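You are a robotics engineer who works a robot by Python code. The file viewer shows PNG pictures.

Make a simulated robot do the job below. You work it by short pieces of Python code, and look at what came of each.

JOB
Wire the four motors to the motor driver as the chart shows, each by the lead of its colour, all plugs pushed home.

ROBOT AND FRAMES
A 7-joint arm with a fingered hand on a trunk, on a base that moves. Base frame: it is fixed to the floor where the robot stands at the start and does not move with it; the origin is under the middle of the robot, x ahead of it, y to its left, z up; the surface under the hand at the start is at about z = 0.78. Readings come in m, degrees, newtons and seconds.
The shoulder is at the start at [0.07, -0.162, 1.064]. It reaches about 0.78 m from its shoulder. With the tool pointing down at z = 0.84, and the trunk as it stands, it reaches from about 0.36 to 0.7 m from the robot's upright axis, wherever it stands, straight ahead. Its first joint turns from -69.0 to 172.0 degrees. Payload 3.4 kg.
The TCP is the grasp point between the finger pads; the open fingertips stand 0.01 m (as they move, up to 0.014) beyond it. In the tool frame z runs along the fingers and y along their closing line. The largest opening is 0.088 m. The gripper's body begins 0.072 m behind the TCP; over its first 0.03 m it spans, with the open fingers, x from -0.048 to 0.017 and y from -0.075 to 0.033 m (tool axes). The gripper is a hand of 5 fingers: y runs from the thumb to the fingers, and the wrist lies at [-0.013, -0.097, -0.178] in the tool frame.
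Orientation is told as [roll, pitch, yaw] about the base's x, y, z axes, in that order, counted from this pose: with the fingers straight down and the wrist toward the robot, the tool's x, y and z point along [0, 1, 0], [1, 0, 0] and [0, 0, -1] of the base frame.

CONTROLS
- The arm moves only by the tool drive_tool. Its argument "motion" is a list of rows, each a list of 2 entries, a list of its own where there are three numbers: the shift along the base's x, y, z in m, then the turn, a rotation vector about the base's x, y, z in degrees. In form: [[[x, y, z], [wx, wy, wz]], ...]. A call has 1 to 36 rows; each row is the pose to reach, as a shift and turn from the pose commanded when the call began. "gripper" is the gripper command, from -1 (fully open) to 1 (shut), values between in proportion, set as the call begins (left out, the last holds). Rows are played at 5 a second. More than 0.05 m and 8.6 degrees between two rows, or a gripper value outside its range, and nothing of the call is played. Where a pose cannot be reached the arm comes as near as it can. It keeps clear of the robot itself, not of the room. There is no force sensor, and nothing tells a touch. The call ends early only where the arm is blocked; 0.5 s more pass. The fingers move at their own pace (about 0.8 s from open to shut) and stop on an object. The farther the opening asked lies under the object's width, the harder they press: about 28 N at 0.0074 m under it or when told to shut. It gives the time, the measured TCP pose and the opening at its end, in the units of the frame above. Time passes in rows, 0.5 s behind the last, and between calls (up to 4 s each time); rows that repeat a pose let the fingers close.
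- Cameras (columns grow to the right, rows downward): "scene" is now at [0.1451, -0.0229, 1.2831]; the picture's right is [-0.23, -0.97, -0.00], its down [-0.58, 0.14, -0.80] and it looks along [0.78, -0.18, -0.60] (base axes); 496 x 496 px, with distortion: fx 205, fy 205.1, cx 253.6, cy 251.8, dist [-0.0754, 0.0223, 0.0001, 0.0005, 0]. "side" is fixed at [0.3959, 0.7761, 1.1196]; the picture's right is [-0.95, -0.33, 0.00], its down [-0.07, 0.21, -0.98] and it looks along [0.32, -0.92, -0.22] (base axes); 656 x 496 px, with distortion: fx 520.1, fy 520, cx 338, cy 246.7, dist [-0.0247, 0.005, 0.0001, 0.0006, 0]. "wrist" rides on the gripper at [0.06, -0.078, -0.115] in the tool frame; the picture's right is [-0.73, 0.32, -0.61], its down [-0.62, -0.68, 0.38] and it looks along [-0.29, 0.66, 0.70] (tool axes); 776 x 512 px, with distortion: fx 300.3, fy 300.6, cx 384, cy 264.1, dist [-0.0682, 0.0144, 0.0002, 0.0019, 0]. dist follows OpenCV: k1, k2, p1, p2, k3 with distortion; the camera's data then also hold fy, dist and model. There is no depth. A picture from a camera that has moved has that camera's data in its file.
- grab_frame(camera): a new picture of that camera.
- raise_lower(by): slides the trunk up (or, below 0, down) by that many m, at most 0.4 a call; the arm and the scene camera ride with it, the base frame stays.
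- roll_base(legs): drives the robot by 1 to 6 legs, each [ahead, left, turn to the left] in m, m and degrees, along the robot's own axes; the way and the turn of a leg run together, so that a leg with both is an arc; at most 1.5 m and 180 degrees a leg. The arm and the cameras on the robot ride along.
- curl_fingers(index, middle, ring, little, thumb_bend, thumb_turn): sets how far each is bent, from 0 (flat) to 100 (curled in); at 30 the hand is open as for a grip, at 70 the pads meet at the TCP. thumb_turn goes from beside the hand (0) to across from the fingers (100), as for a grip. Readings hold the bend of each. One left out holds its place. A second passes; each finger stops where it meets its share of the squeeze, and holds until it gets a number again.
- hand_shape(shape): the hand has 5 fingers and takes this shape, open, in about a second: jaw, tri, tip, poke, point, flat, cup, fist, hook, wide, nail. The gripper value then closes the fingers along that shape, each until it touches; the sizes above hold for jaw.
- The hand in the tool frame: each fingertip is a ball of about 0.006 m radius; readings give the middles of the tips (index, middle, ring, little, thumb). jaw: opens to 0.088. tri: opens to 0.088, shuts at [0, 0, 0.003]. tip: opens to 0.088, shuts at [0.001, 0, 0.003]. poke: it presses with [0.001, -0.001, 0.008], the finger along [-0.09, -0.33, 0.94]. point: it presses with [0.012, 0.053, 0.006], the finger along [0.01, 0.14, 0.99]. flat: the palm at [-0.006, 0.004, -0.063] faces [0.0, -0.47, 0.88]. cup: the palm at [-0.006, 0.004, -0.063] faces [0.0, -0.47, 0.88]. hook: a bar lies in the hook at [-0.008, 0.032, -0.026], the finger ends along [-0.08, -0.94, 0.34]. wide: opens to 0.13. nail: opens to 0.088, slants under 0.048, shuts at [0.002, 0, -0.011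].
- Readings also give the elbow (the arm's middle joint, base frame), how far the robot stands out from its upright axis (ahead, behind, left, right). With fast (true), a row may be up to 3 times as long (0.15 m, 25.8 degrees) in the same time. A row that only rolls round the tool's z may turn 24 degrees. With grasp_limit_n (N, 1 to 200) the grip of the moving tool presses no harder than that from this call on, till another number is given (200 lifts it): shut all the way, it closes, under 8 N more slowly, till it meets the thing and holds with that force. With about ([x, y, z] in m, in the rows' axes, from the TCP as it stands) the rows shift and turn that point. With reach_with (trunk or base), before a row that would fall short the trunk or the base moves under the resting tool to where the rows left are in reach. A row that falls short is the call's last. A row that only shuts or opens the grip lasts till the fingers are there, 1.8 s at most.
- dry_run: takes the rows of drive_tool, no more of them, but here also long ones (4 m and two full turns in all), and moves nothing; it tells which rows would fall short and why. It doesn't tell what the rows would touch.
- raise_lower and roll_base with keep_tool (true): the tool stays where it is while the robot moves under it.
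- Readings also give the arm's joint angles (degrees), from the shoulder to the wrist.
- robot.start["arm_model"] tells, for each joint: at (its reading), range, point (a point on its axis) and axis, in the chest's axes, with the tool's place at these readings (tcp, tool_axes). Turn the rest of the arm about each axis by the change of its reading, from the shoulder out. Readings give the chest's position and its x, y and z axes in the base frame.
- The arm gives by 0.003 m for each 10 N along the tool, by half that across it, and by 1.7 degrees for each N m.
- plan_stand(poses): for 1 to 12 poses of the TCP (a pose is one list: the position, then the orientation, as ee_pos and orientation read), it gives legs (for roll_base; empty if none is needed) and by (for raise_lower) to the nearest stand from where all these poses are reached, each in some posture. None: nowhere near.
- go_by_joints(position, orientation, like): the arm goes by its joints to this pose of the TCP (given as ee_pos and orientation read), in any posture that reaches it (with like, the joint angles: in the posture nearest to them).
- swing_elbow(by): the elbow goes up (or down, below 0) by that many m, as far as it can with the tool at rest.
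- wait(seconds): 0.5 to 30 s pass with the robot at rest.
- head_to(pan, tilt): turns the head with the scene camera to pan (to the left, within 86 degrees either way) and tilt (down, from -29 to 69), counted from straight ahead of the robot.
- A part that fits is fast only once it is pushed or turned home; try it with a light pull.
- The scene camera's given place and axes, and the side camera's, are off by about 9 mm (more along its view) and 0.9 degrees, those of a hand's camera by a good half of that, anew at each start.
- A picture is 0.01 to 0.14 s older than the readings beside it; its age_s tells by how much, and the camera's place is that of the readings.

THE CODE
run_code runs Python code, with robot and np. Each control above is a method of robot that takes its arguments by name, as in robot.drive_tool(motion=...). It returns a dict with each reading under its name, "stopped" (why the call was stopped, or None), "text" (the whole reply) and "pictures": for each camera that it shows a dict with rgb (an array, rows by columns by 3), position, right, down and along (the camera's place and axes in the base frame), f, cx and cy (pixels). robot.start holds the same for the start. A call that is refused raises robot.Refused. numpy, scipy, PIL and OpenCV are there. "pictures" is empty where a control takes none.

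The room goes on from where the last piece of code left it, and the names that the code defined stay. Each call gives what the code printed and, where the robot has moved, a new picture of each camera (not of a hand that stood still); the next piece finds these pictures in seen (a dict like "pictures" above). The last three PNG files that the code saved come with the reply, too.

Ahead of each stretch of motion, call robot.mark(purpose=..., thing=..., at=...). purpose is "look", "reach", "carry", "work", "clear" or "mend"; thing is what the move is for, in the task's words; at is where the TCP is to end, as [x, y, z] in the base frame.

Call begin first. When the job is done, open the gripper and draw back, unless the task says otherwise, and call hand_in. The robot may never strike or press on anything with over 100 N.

Request:
begin()

```text
The code runs in /workdir/runs/start0.
time_s: 0.0
ee_pos: [0.3093, 0.1253, 1.053]
orientation: [0.0, -0.1, 0.0]
gripper_width: 0.0877
shape: jaw
bend: [30.0, 30.0, 30.0, 30.0, 30.0, 97.0]
fingertips: [[0.0053, 0.049, 0.002], [-0.0088, 0.05, 0.0032], [-0.0231, 0.0503, -0.0006], [-0.0363, 0.0484, -0.0161], [-0.0002, -0.0502, 0.0019]]
joint angles: [142.8, -0.1, -92.7, 116.2, -76.9, 80.8, -65.2]
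elbow: [0.2568, -0.133, 1.3086]
trunk travel left (down, up): [-0.55, 0.39]
robot x, y, heading: [-0.0012, -0.0009, 0.0]
stands out: [0.374, 0.261, 0.261, 0.261]
chest position: [0.0002, -0.0012, 1.0631]
chest axes: [[1.0, 0.0, -0.0003], [0.0, 1.0, 0.0005], [0.0003, -0.0005, 1.0]]
head pan, tilt: [-13.2, 36.8]
at 0 s; pictures: scene, wrist, side
```

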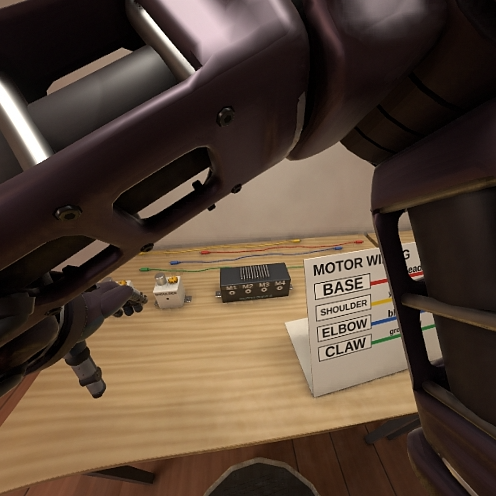

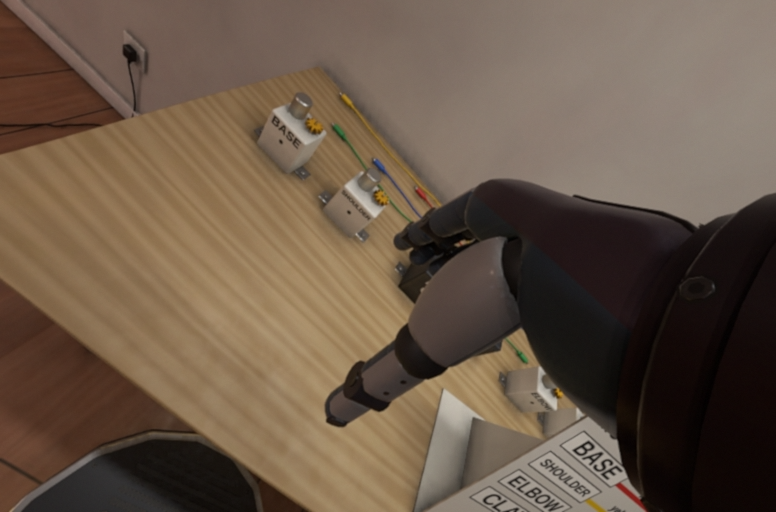

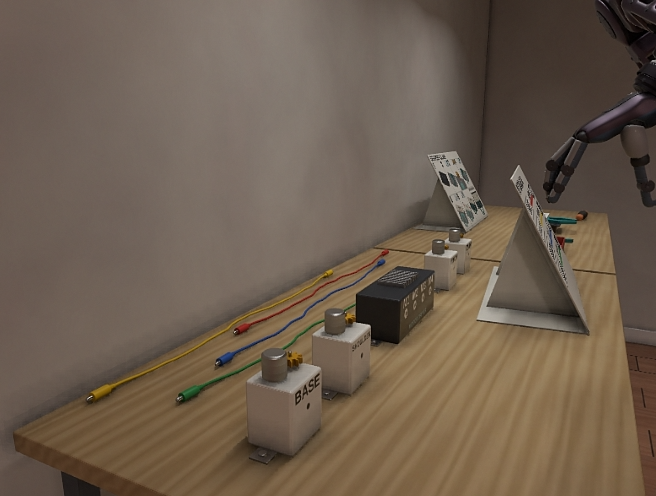

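```python
import numpy as np, cv2, json
from PIL import Image
print(robot.start.keys())
for k,v in robot.start.items():
    if k not in ('pictures','text'): print(k, v)
P=robot.start['pictures']
for k,p in P.items():
    print(k,{a:(b if a!='rgb' else b.shape) for a,b in p.items()})
def crop(p,x0,y0,x1,y1,s,name):
    im=p['rgb'] if isinstance(p,dict) else p
    c=im[y0:y1,x0:x1]
    c=cv2.resize(c,None,fx=s,fy=s,interpolation=cv2.INTER_CUBIC)
    Image.fromarray(c).save(name)
crop(P['scene'],100,200,460,420,4,'a.png')
crop(P['side'],0,140,656,496,2.2,'b.png')
crop(P['wrist'],200,50,700,512,2.5,'c.png')
```

```text
dict_keys(['stopped', 'text', 'time_s', 'ee_pos', 'orientation', 'gripper_width', 'shape', 'bend', 'fingertips', 'joint angles', 'elbow', 'trunk travel left (down, up)', 'robot x, y, heading', 'stands out', 'chest position', 'chest axes', 'head pan, tilt', 'pictures', 'arm_model'])
stopped None
time_s 0.0
ee_pos [0.3093, 0.1253, 1.053]
orientation [0.0, -0.1, 0.0]
gripper_width 0.0877
shape jaw
bend [30.0, 30.0, 30.0, 30.0, 30.0, 97.0]
fingertips [[0.0053, 0.049, 0.002], [-0.0088, 0.05, 0.0032], [-0.0231, 0.0503, -0.0006], [-0.0363, 0.0484, -0.0161], [-0.0002, -0.0502, 0.0019]]
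joint angles [142.8, -0.1, -92.7, 116.2, -76.9, 80.8, -65.2]
elbow [0.2568, -0.133, 1.3086]
trunk travel left (down, up) [-0.55, 0.39]
robot x, y, heading [-0.0012, -0.0009, 0.0]
stands out [0.374, 0.261, 0.261, 0.261]
chest position [0.0002, -0.0012, 1.0631]
chest axes [[1.0, 0.0, -0.0003], [0.0, 1.0, 0.0005], [0.0003, -0.0005, 1.0]]
head pan, tilt [-13.2, 36.8]
arm_model {'at': [142.78, -0.06, -92.65, 116.16, -76.86, 80.78, -65.21], 'range': [[-66.0, 170.0], [-23.0, 147.0], [-147.0, 147.0], [2.0, 144.0], [-164.0, 164.0], [-81.0, 81.0], [-172.0, 172.0]], 'point': [[0.0697, -0.0946, 0.0001], [0.0697, -0.1611, 0.0001], [0.1257, -0.161, 0.0739], [0.2575, -0.1322, 0.2453], [0.2539, -0.0447, 0.2338], [0.2123, 0.1143, 0.1668], [0.2454, 0.1143, 0.1229]], 'axis': [[0.0, -1.0, 0.0005], [0.7965, -0.0003, -0.6047], [0.6047, 0.0014, 0.7965], [-0.7957, 0.0466, 0.6039], [-0.2341, 0.896, -0.3775], [-0.7249, -0.4195, -0.5463], [0.602, -0.0004, -0.7985]], 'slides': [False, False, False, False, False, False, False], 'tcp': [0.3092, 0.1268, -0.011], 'tool_axes': [[0.0, 1.0, -0.0005], [1.0, 0.0, 0.0002], [0.0002, -0.0005, -1.0]]}
scene {'position': array([ 0.1451, -0.0229,  1.2831]), 'right': array([-2.286e-01, -9.735e-01, -4.000e-04]), 'down': array([-0.5841,  0.1375, -0.8   ]), 'along': array([ 0.7788, -0.1826, -0.6   ]), 'f': 205.0, 'cx': 253.6, 'cy': 251.8, 'fy': 205.1, 'dist': array([-0.0754,  0.0223,  0.0001,  0.0005,  0.    ]), 'model': 'radial', 'age_s': 0.03, 'rgb': (496, 496, 3)}
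wrist {'position': array([0.2308, 0.1852, 1.1672]), 'right': array([ 0.3217, -0.7268,  0.6068]), 'down': array([-0.6818, -0.6226, -0.3842]), 'along': array([ 0.657 , -0.2901, -0.6959]), 'f': 300.3, 'cx': 384.0, 'cy': 264.1, 'fy': 300.6, 'dist': array([-0.0682,  0.0144,  0.0002,  0.0019,  0.    ]), 'model': 'radial', 'age_s': 0.026, 'rgb': (512, 776, 3)}
side {'position': array([0.3959, 0.7761, 1.1196]), 'right': array([-0.9453, -0.3261,  0.    ]), 'down': array([-0.0713,  0.2068, -0.9758]), 'along': array([ 0.3182, -0.9224, -0.2187]), 'f': 520.1, 'cx': 338.0, 'cy': 246.7, 'fy': 520.0, 'dist': array([-0.0247,  0.005 ,  0.0001,  0.0006,  0.    ]), 'model': 'radial', 'age_s': 0.068, 'rgb': (496, 656, 3)}
at 0 s; pictures: a.png, b.png, c.png
```

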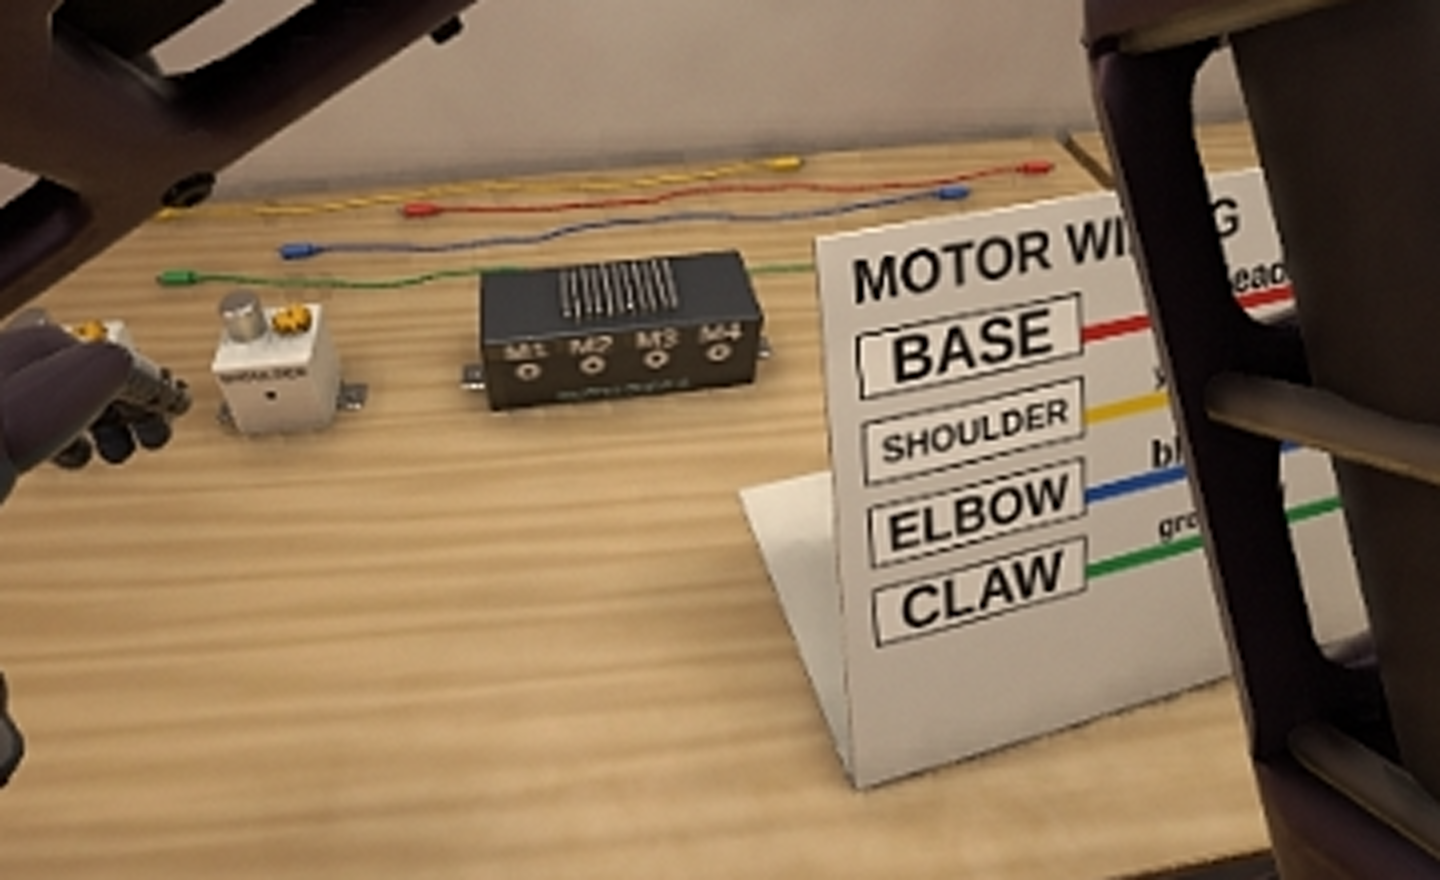

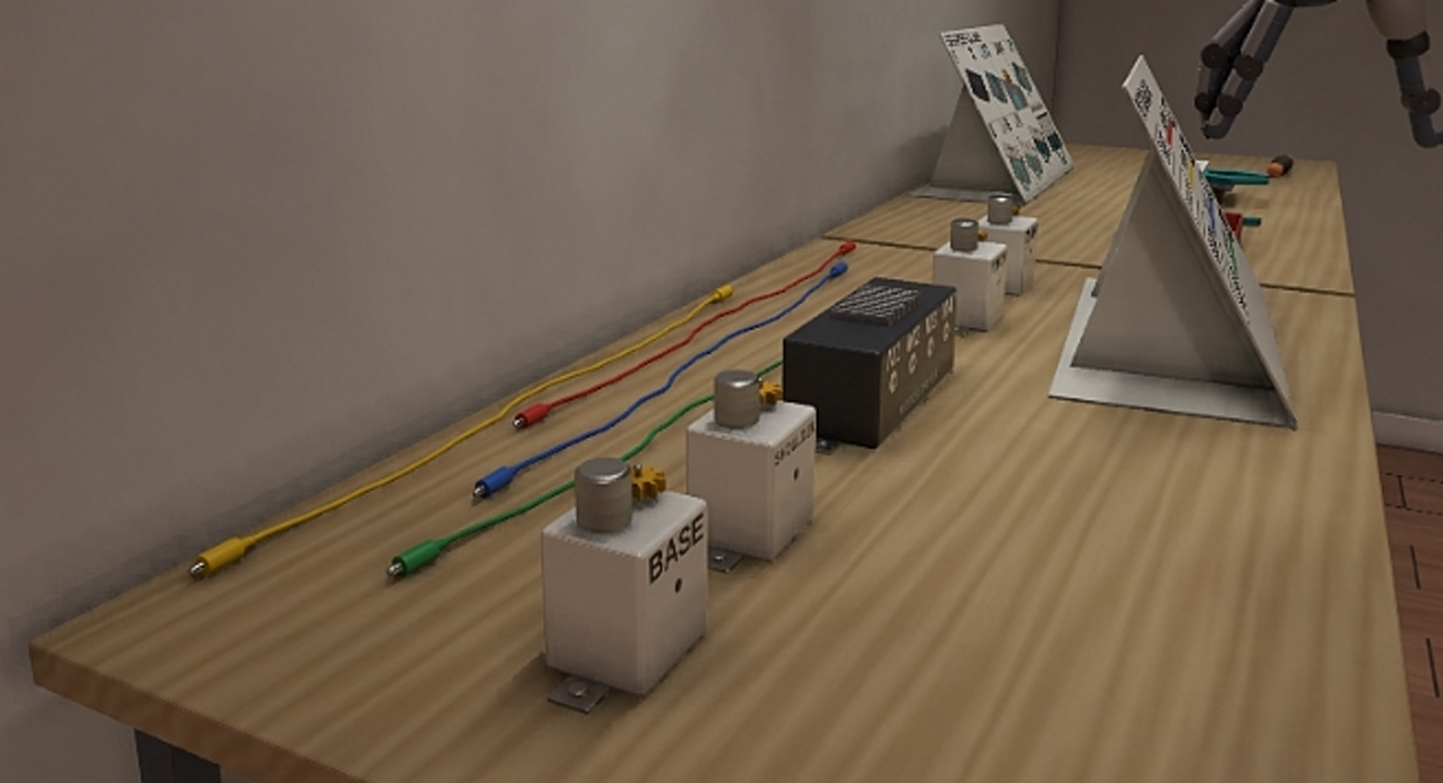

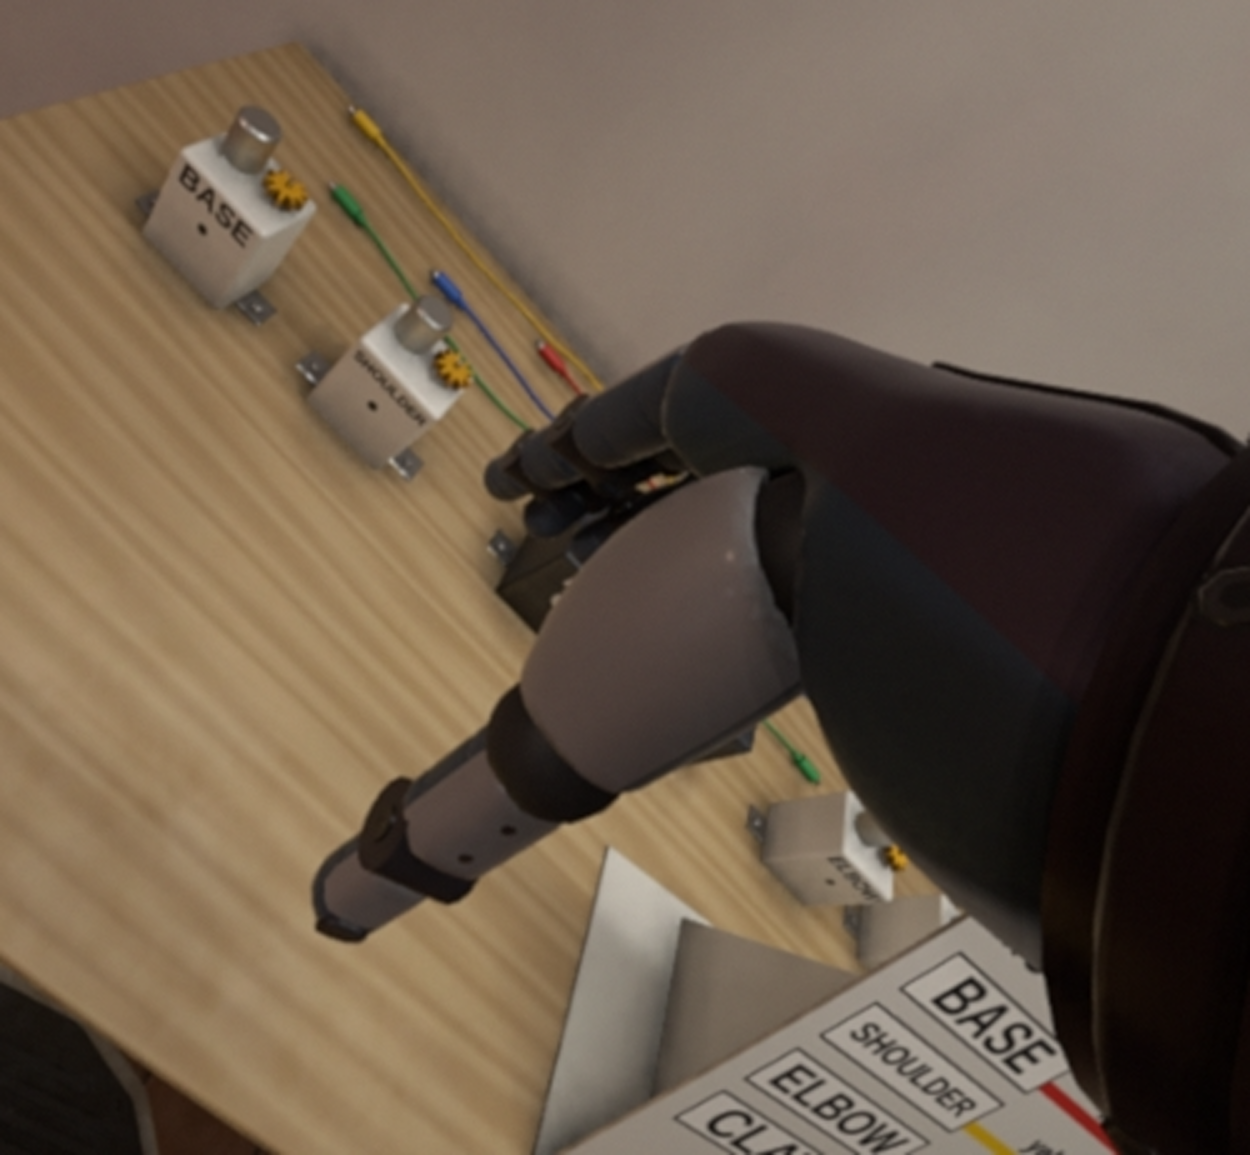

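```python
from scipy.spatial.transform import Rotation as Rot
def camR(p): 
    R=np.array([p['right'],p['down'],p['along']]).T
    U,_,Vt=np.linalg.svd(R); return U@Vt
def K(p): return np.array([[p['f'],0,p['cx']],[0,p['fy'],p['cy']],[0,0,1.]])
def ray(p,uv):
    n=cv2.undistortPointsIter(np.array([[uv]],float),K(p),np.array(p['dist'],float),None,None,(cv2.TERM_CRITERIA_COUNT|cv2.TERM_CRITERIA_EPS,100,1e-10))[0,0]
    d=camR(p)@np.array([n[0],n[1],1]); return np.array(p['position']),d/np.linalg.norm(d)
def proj(p,X):
    X=np.atleast_2d(np.array(X,float)); Xc=(X-np.array(p['position']))@camR(p)
    uv,_=cv2.projectPoints(Xc,np.zeros(3),np.zeros(3),K(p),np.array(p['dist'],float)); return uv[:,0].squeeze()
def onz(p,uv,z):
    o,d=ray(p,uv); return o+d*(z-o[2])/d[2]
def tri(obs):
    A=np.zeros((3,3));b=np.zeros(3);rs=[]
    for p,uv in obs:
        o,d=ray(p,uv);M=np.eye(3)-np.outer(d,d);A+=M;b+=M@o;rs.append((o,M))
    X=np.linalg.solve(A,b); return X,[round(float(np.linalg.norm(M@(X-o))),4) for o,M in rs]
np.set_printoptions(precision=4,suppress=True,linewidth=160)
S0,W0,D0=P['scene'],P['wrist'],P['side']
def ca(x,y): return (100+(x+.5)/4-.5,200+(y+.5)/4-.5)
def cb(x,y): return ((x+.5)/2.2-.5,140+(y+.5)/2.2-.5)
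def cc(x,y): return (200+(x+.5)/2.5-.5,50+(y+.5)/2.5-.5)
print('base sock',tri([(D0,cb(678,585)),(W0,cc(202,229))]))
print('sh sock',tri([(D0,cb(796,474)),(W0,cc(372,405)),(S0,ca(270,394))]))
print('elbow sock',tri([(D0,cb(998,290)),(W0,cc(830,882))]))
for n,a,b in [('M1',(529,371),(893,381)),('M2',(593,365),(912,363)),('M3',(656,358),(930,346)),('M4',(718,352),(946,331))]:
    print(n,tri([(S0,ca(*a)),(D0,cb(*b))]))
print('green L',tri([(S0,ca(177,278)),(D0,cb(418,557)),(W0,cc(349,203))]))
print('blue L',tri([(S0,ca(296,251)),(D0,cb(494,481)),(W0,cc(447,286))]))
print('red L',tri([(S0,ca(419,210)),(D0,cb(533,414)),(W0,cc(552,357))]))
print('yel L',tri([(D0,cb(220,556)),(W0,cc(367,125))]))
print('yel R',tri([(S0,ca(787,163)),(D0,cb(722,293))]))
print('red R',tri([(S0,ca(1035,168)),(D0,cb(847,247))]))
print('blue R',tri([(S0,ca(955,192)),(D0,cb(838,270))]))
print('green R',onz(W0,cc(806,768),0.785))
print('chart TL',tri([(S0,ca(815,238)),(D0,cb(1124,84))]))
print('chart BL',tri([(S0,ca(857,790)),(D0,cb(1296,428))]))
print('chart back L',tri([(S0,ca(740,491)),(D0,cb(1050,396)),(W0,cc(608,847))]))
print('table corner',tri([(D0,cb(30,645)),(W0,cc(302,42))]))
for uv in [(0,487),(200,450),(410,412)]: print('front edge',onz(S0,uv,0.78))
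print('back edge',onz(S0,ca(500,180),0.78),onz(S0,ca(1050,135),0.78))
```

```text
base sock (array([0.603 , 0.2885, 0.8233]), [0.0052, 0.0052])
sh sock (array([0.5857, 0.1372, 0.8209]), [0.0049, 0.007, 0.0029])
elbow sock (array([ 0.526 , -0.3904,  0.8132]), [0.0097, 0.0097])
M1 (array([ 0.5625, -0.0542,  0.8181]), [0.0027, 0.0027])
M2 (array([ 0.5571, -0.102 ,  0.818 ]), [0.0031, 0.0031])
M3 (array([ 0.5514, -0.1495,  0.8189]), [0.0038, 0.0038])
M4 (array([ 0.5459, -0.1971,  0.8189]), [0.0042, 0.0042])
green L (array([0.787 , 0.2479, 0.7846]), [0.0036, 0.0038, 0.0074])
blue L (array([0.7998, 0.1407, 0.7853]), [0.0026, 0.004, 0.0065])
red L (array([0.8365, 0.0216, 0.7861]), [0.0019, 0.0048, 0.0065])
yel L (array([0.9008, 0.2876, 0.7858]), [0.005, 0.005])
yel R (array([ 0.8217, -0.3736,  0.7841]), [0.0056, 0.0056])
red R (array([ 0.7454, -0.6335,  0.7861]), [0.0074, 0.0074])
blue R (array([ 0.7294, -0.5247,  0.7829]), [0.0073, 0.0073])
green R [ 0.6563 -0.4073  0.785 ]
chart TL (array([ 0.4099, -0.1805,  1.0415]), [0.0033, 0.0033])
chart BL (array([ 0.2607, -0.1851,  0.7685]), [0.0049, 0.0049])
chart back L (array([ 0.4563, -0.1847,  0.7745]), [0.0027, 0.0073, 0.0057])
table corner (array([0.9416, 0.3845, 0.7757]), [0.006, 0.006])
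front edge [0.2698 0.3745 0.78  ]
front edge [0.2316 0.0581 0.78  ]
front edge [ 0.1881 -0.3641  0.78  ]
back edge [ 0.8767 -0.0665  0.78  ] [ 0.822  -0.7114  0.78  ]
at 0 s; pictures: none, as the robot has not moved
```

```python
import time
print([m for m in dir(robot) if not m.startswith('_')])
def avg(cam,n=6):
    ps=[robot.grab_frame(camera=cam)['pictures'][cam] for i in range(n)]
    p=dict(ps[0]); p['rgb']=np.mean([q['rgb'].astype(float) for q in ps],0).round().astype(np.uint8)
    return p,ps
r=robot.grab_frame(camera='side'); print(r['text'])
D1=r['pictures']['side']
print(np.abs(D1['rgb'].astype(int)-D0['rgb']).mean())
crop(D1,70,300,270,420,7,'a.png')
crop(D1,230,220,480,470,5,'b.png')
crop(D1,420,140,620,350,6,'c.png')
```

```text
['Refused', 'start']
taken
0.7983020669420404
at 0 s; pictures: a.png, b.png, c.png
```

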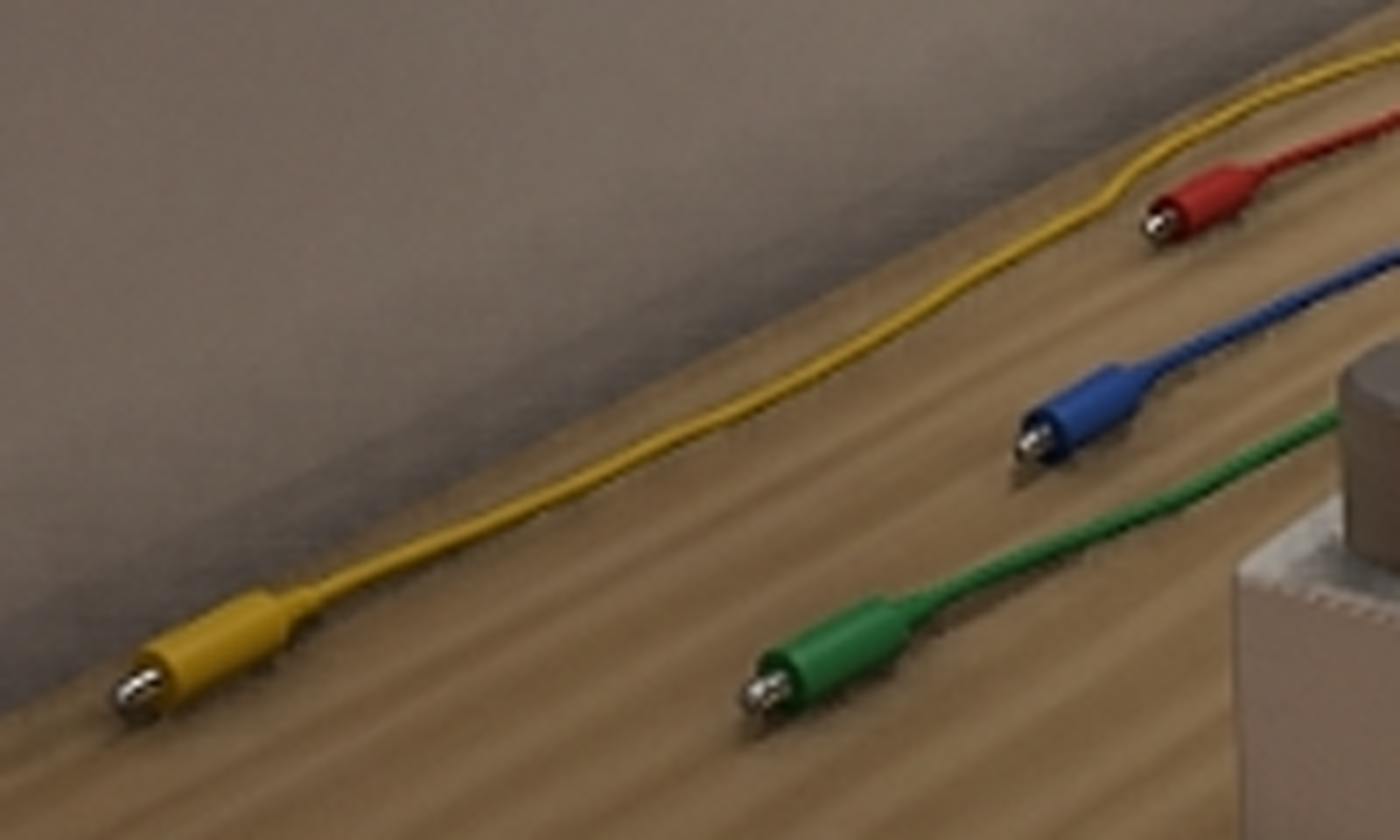

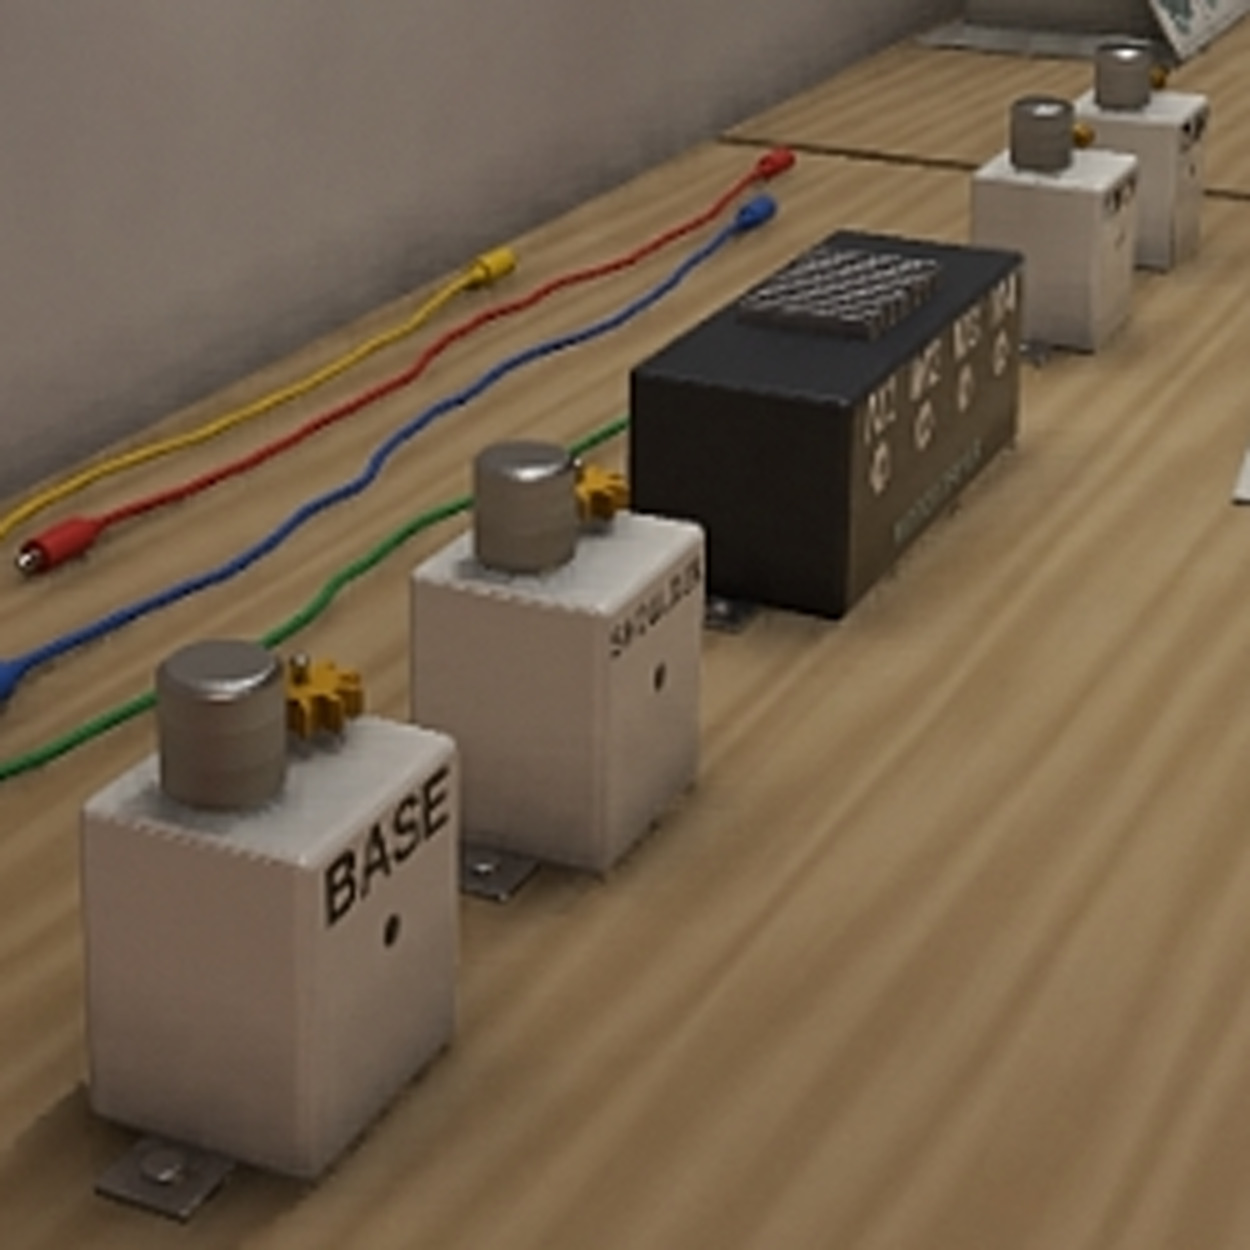

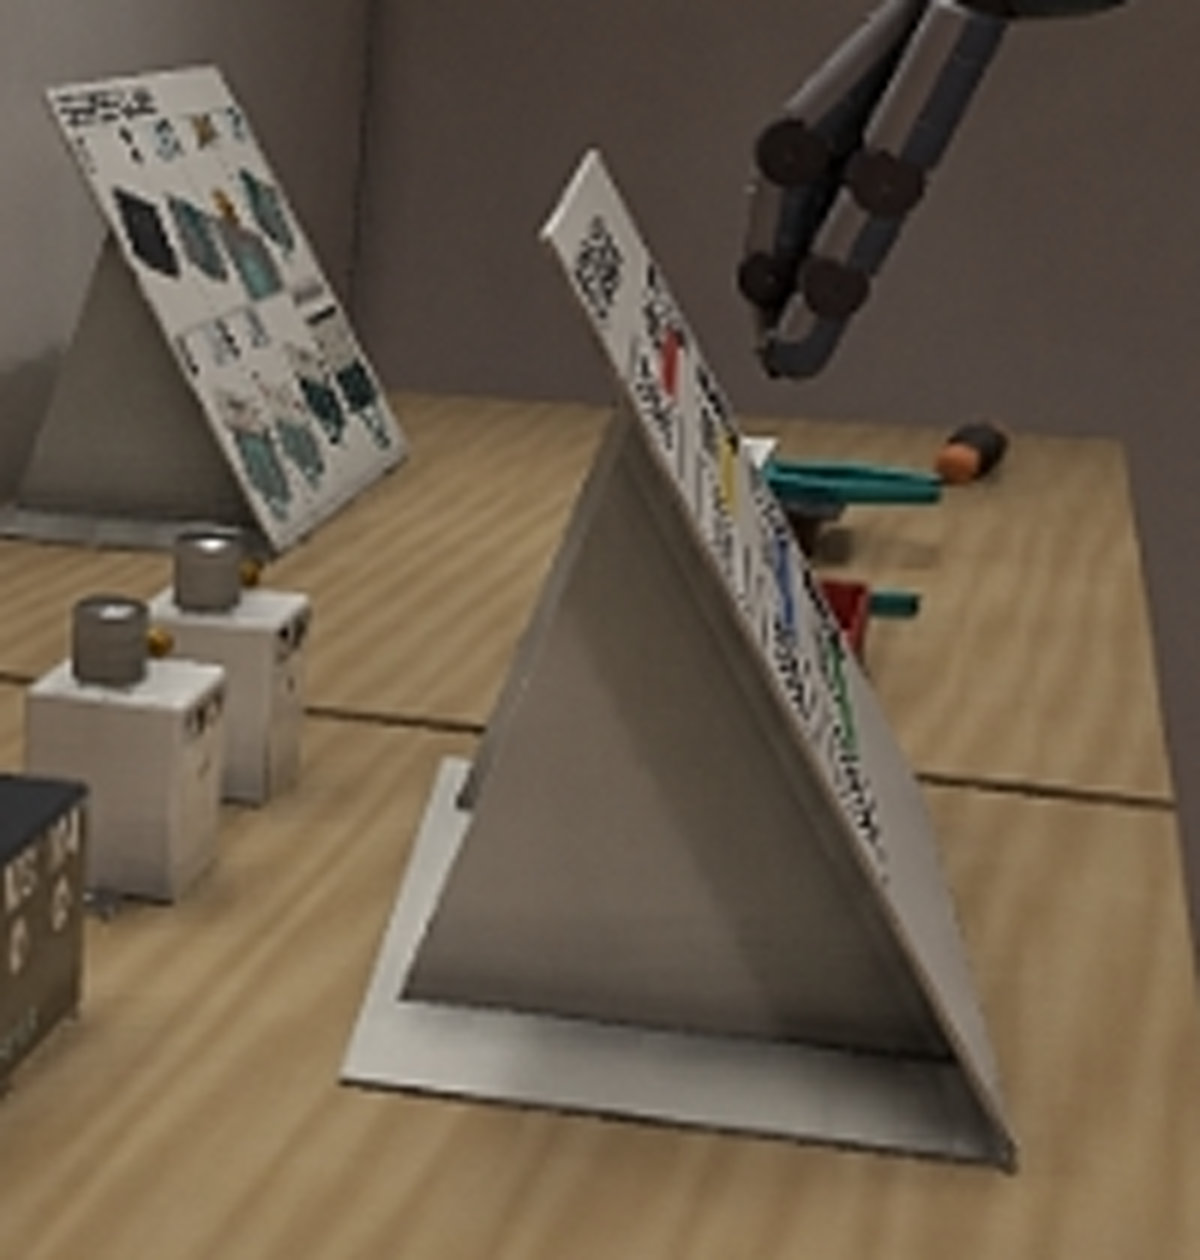

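```python
def c6(x,y): return (420+(x+.5)/6-.5,140+(y+.5)/6-.5)
def c5(x,y): return (230+(x+.5)/5-.5,220+(y+.5)/5-.5)
def c7(x,y): return (70+(x+.5)/7-.5,300+(y+.5)/7-.5)
for n,uv in [('plate BL',(342,1080)),('plate BR',(440,760)),('front L',(1015,1168)),('ribL back',(400,1000)),('ribR back',(458,806))]:
    print(n,onz(D0,c6(*uv),0.776))
print('chart top L',onz(D0,c6(543,233),1.0415),'top R',onz(D0,c6(590,150),1.0415))
print('scene chart bottom',onz(S0,ca(857,790),0.776),onz(S0,ca(1228,680),0.776), onz(S0,(445,357),0.776))
print('scene chart top',onz(S0,ca(815,238),1.0415),onz(S0,ca(1260,170),1.0415))
for n,uv in [('BASE fl',(315,1180)),('BASE bl',(92,1110)),('BASE fr',(456,1045)),('SH fl',(603,872)),('SH fr',(700,785)),('DRV fl',(843,617)),('DRV fr',(1020,440)),('EL fl',(1095,350)),('EL fr',(1133,312)),('CL fl',(1170,268)),('CL fr',(1200,238))]:
    print(n,onz(D0,c5(*uv),0.776))
for n,uv in [('g tip',(755,695)),('g front',(785,675)),('g back',(895,625)),('g relief',(930,605)),('y tip',(130,700)),('y front',(160,675)),('y back',(280,612))]:
    print(n,onz(D0,c7(*uv),0.782))
AM=robot.start['arm_model']
q0=np.array(AM['at']);PT=np.array(AM['point']);AX=np.array(AM['axis']);AX/=np.linalg.norm(AX,axis=1)[:,None]
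RNG=np.array(AM['range']);T0=np.array(AM['tcp']);R0=np.array(AM['tool_axes']).T
def fk(q):
    R=np.eye(3);t=np.zeros(3);pts=[];axs=[]
    for i in range(7):
        p=R@PT[i]+t;a=R@AX[i];pts.append(p);axs.append(a)
        Ri=Rot.from_rotvec(a*np.radians(q[i]-q0[i])).as_matrix()
        R=Ri@R;t=Ri@(t-p)+p
    return R@T0+t,R@R0,np.array(pts),np.array(axs)
print(fk(np.zeros(7)))
RD=np.array([[0,1,0],[1,0,0],[0,0,-1.]]).T
def ori2R(o): return Rot.from_euler('xyz',o,degrees=True).as_matrix()@RD
def R2ori(R): return Rot.from_matrix(R@RD.T).as_euler('xyz',degrees=True)
for pos in [[0.787,0.248,0.785],[0.9,0.2876,0.785],[0.8365,0.02,0.785]]:
    print(robot.plan_stand(poses=[pos+[0,0,-6.6]])['text'])
```

```text
plate BL [ 0.4499 -0.1709  0.776 ]
plate BR [ 0.4409 -0.5849  0.776 ]
front L [ 0.2599 -0.1596  0.776 ]
ribL back [ 0.4376 -0.2545  0.776 ]
ribR back [ 0.4302 -0.5107  0.776 ]
chart top L [ 0.4081 -0.1394  1.0415] top R [ 0.3978 -0.5246  1.0415]
scene chart bottom [ 0.2639 -0.1843  0.776 ] [ 0.2597 -0.4273  0.776 ] [ 0.2596 -0.5479  0.776 ]
scene chart top [ 0.4149 -0.1824  1.0415] [ 0.4124 -0.4472  1.0415]
BASE fl [0.6049 0.3213 0.776 ]
BASE bl [0.6631 0.3141 0.776 ]
BASE fr [0.5947 0.2623 0.776 ]
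SH fl [0.5871 0.172  0.776 ]
SH fr [0.5762 0.115  0.776 ]
DRV fl [ 0.564  -0.0166  0.776 ]
DRV fr [ 0.5361 -0.2123  0.776 ]
EL fl [ 0.5235 -0.3429  0.776 ]
EL fr [ 0.5144 -0.4083  0.776 ]
CL fl [ 0.506  -0.4917  0.776 ]
CL fr [ 0.4973 -0.5554  0.776 ]
g tip [0.7903 0.2683 0.782 ]
g front [0.7895 0.2601 0.782 ]
g back [0.7812 0.2368 0.782 ]
g relief [0.7794 0.2277 0.782 ]
y tip [0.8978 0.3087 0.782 ]
y front [0.8996 0.2994 0.782 ]
y back [0.8963 0.2722 0.782 ]
(array([ 0.0402, -0.1491, -0.7701]), array([[-0.0001,  0.7989, -0.6015],
       [ 1.    , -0.0003, -0.0006],
       [-0.0006, -0.6015, -0.7989]]), array([[ 0.0697, -0.0946,  0.0001],
       [ 0.0697, -0.1611,  0.0002],
       [ 0.0697, -0.1612, -0.0925],
       [ 0.0983, -0.1613, -0.3087],
       [ 0.0698, -0.1613, -0.3923],
       [ 0.0698, -0.1615, -0.5698],
       [ 0.0698, -0.1615, -0.6248]]), array([[ 0.    , -1.    ,  0.0005],
       [-1.    ,  0.    , -0.0003],
       [ 0.0003, -0.0005, -1.    ],
       [ 0.0001, -1.    ,  0.0006],
       [ 0.0003, -0.0007, -1.    ],
       [ 0.    , -1.    ,  0.0006],
       [ 0.0004, -0.0006, -1.    ]]))
legs: [[0.15, 0.15, 0.0], [0.0, 0.0, 30.0]]
by: 0.0
legs: [[0.525, 0.675, 0.0]]
by: 0.0
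legs: [[0.225, 0.075, 0.0]]
by: -0.1
at 0 s; pictures: scene, wrist, side
```

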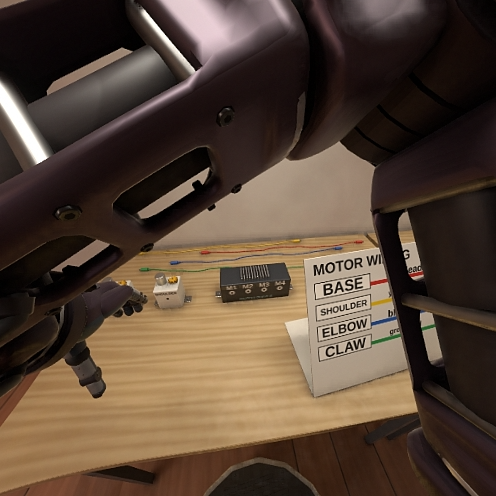

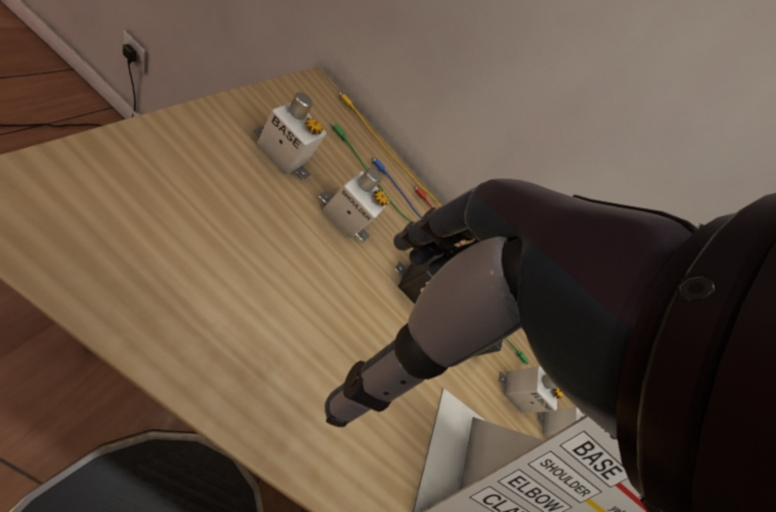

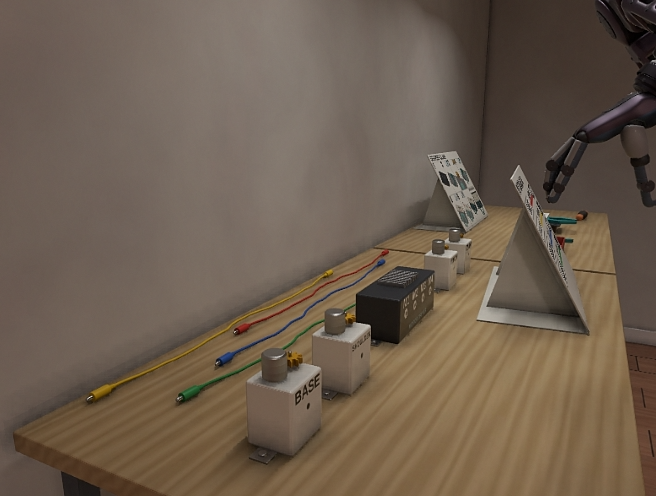

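```python
from scipy.optimize import least_squares
def ik(p,R,qs,w=1e-3,iters=80,qref=None):
    q=np.array(qs,float)
    for it in range(iters):
        t,Rt,pts,axs=fk(q)
        e=np.r_[p-t,0.2*Rot.from_matrix(R@Rt.T).as_rotvec()]
        if np.linalg.norm(e)<1e-5: break
        J=np.vstack([np.cross(axs,t-pts).T,0.2*axs.T])
        free=np.ones(7,bool)
        for k in range(3):
            Jf=J*free
            dq=np.degrees(Jf.T@np.linalg.solve(Jf@Jf.T+1e-4*np.eye(6),e))
            bad=((q<=RNG[:,0]+1e-6)&(dq<0))|((q>=RNG[:,1]-1e-6)&(dq>0))
            if not (bad&free).any(): break
            free&=~bad
        m=np.abs(dq).max()
        if m>20: dq*=20/m
        q=np.clip(q+dq,RNG[:,0],RNG[:,1])
    return q,np.linalg.norm(e)
def Rz(d): return Rot.from_euler('z',d,degrees=True).as_matrix()
def Rx(d): return Rot.from_euler('x',d,degrees=True).as_matrix()
def Ry(d): return Rot.from_euler('y',d,degrees=True).as_matrix()
def plugR(az,a=0,roll=0,el=0):
    # plug axis heading az (deg from +x); tool tilted back by a about the pinch line; roll about plug axis (+: wrist goes to the right)
    B=np.array([[1,0,0],[0,-1,0],[0,0,-1.]])
    return Rz(az)@Ry(-el)@Rx(roll)@Ry(-a)@B
print(R2ori(plugR(83.4)),plugR(0,20).T@np.array([1,0,0]), plugR(0,0,30)@np.array([-0.013,-0.097,-0.178]))
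def rows_to(p0,Rs,p1,R1,n):
    rv=Rot.from_matrix(R1@Rs.T).as_rotvec(degrees=True)
    return [[list((p1-p0)*(i/n)),list(rv*i/n)] for i in range(1,n+1)]
p0=np.array(robot.start['ee_pos']);Rs=ori2R(robot.start['orientation'])
r=robot.dry_run(motion=rows_to(p0,Rs,np.array([0.6,0.16,0.98]),plugR(83.4),8))
print({k:v for k,v in r.items() if k!='pictures'})
r=robot.plan_stand(poses=[[0.787,0.248,0.785,0,0,-6.6]])
print({k:v for k,v in r.items() if k!='pictures'})
```

```text
[ 0.   0.  -6.6] [0.9397 0.     0.342 ] [-0.013  -0.005   0.2027]
{'stopped': None, 'text': 'every row is in reach\nfingertips at the last pose, as now bent (base frame): [[0.65, 0.16, 0.978], [0.649, 0.146, 0.977], [0.647, 0.132, 0.98], [0.644, 0.12, 0.996], [0.551, 0.167, 0.979]]', 'every row is in reach': '', 'fingertips at the last pose, as now bent (base frame)': [[0.65, 0.16, 0.978], [0.649, 0.146, 0.977], [0.647, 0.132, 0.98], [0.644, 0.12, 0.996], [0.551, 0.167, 0.979]]}
{'stopped': None, 'text': 'legs: [[0.15, 0.15, 0.0], [0.0, 0.0, 30.0]]\nby: 0.0', 'legs': [[0.15, 0.15, 0.0], [0.0, 0.0, 30.0]], 'by': 0.0}
at 0 s; pictures: scene, wrist, side
```

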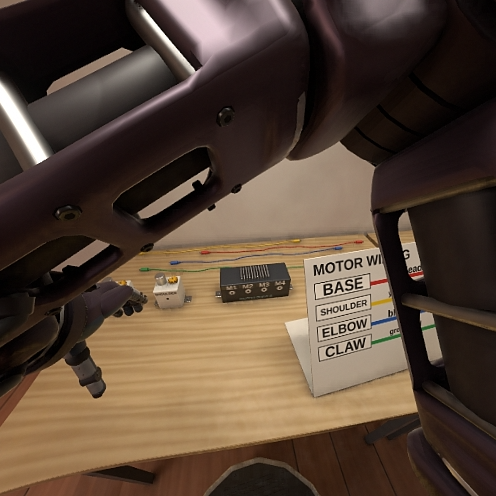

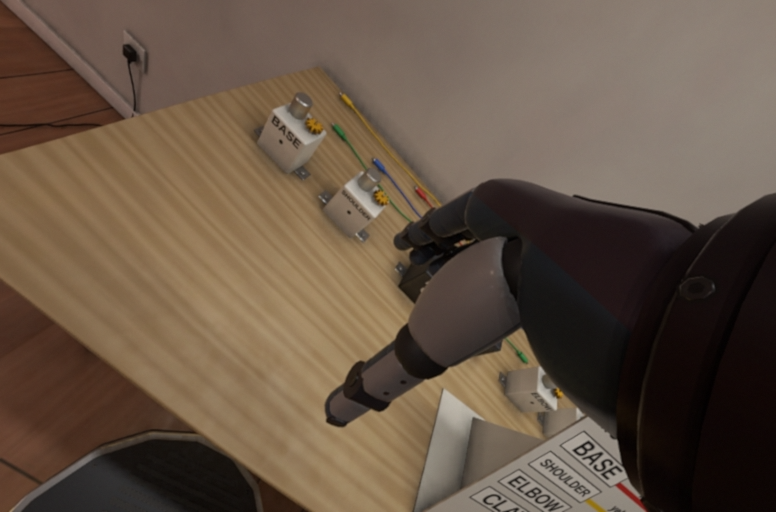

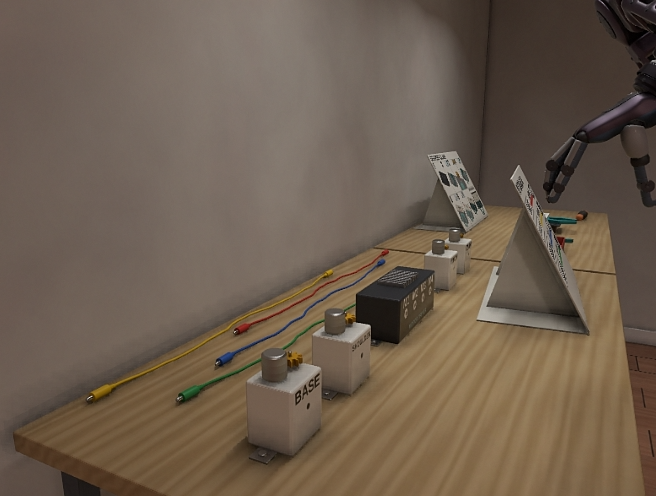

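```python
LOG=[]   # (tag, reading, pictures)
LOG.append(('start',robot.start,P))
ST={'last':robot.start}
def pose(r=None):
    r=r or ST['last']; return np.array(r['ee_pos']),ori2R(r['orientation'])
def show(r):
    for k in ['stopped','time_s','ee_pos','orientation','gripper_width','bend','fingertips','joint angles','elbow','robot x, y, heading','chest position']:
        if k in r: print(k,r[k])
def snap(tag,cams=('scene','wrist','side')):
    ps={c:robot.grab_frame(camera=c)['pictures'][c] for c in cams}
    LOG.append((tag,ST['last'],ps)); return ps
CMD={'p':p0.copy(),'R':plugR(90)}
def ease(n):
    s=np.arange(1,n+1)/n; return s*s*(3-2*s)*0.6+0.4*s
def line_rows(p1,R1,step=0.04,ang=7.0,n=None):
    pa,Ra=CMD['p'],CMD['R']
    rv=Rot.from_matrix(R1@Ra.T).as_rotvec(degrees=True)
    n=n or max(1,int(np.ceil(1.3*max(np.linalg.norm(p1-pa)/step,np.linalg.norm(rv)/ang))))
    return [[[float(x) for x in (p1-pa)*s],[float(x) for x in rv*s]] for s in ease(n)]
def play(rows,**kw):
    r=robot.drive_tool(motion=rows,**kw); ST['last']=r
    CMD['p']=CMD['p']+np.array(rows[-1][0]); CMD['R']=Rot.from_rotvec(rows[-1][1],degrees=True).as_matrix()@CMD['R']
    if r['stopped']: print('STOPPED',r['text'])
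    return r
tgt=np.array([0.53,0.12,0.94])
robot.mark(purpose='reach',thing='green lead',at=list(tgt))
r=play(line_rows(tgt,plugR(83.4)))
print(r['text'])
ps=snap('way1')
crop(ps['scene'],280,220,496,420,6,'a.png')
```

```text
time_s: 2.9
ee_pos: [0.5302, 0.121, 0.9391]
orientation: [0.0, -0.2, -6.2]
gripper_width: 0.0876
shape: jaw
bend: [30.0, 30.0, 30.0, 30.0, 30.0, 97.0]
fingertips: [[0.0053, 0.049, 0.002], [-0.0088, 0.05, 0.0032], [-0.0231, 0.0503, -0.0006], [-0.0363, 0.0484, -0.0161], [-0.0002, -0.0502, 0.0019]]
joint angles: [113.0, -1.7, -108.9, 84.5, -102.9, 74.5, -84.1]
elbow: [0.3553, -0.124, 1.1761]
joints allow a turn about the tool's z of: [30.0, -60.0]
trunk travel left (down, up): [-0.55, 0.39]
robot x, y, heading: [-0.0012, -0.0009, 0.0]
stands out: [0.594, 0.261, 0.261, 0.261]
chest position: [0.0011, 0.0005, 1.0633]
chest axes: [[1.0, 0.0, -0.001], [0.0, 1.0, 0.0005], [0.001, -0.0005, 1.0]]
head pan, tilt: [-13.2, 36.8]
at 3 s; pictures: scene, wrist, side, a.png
```

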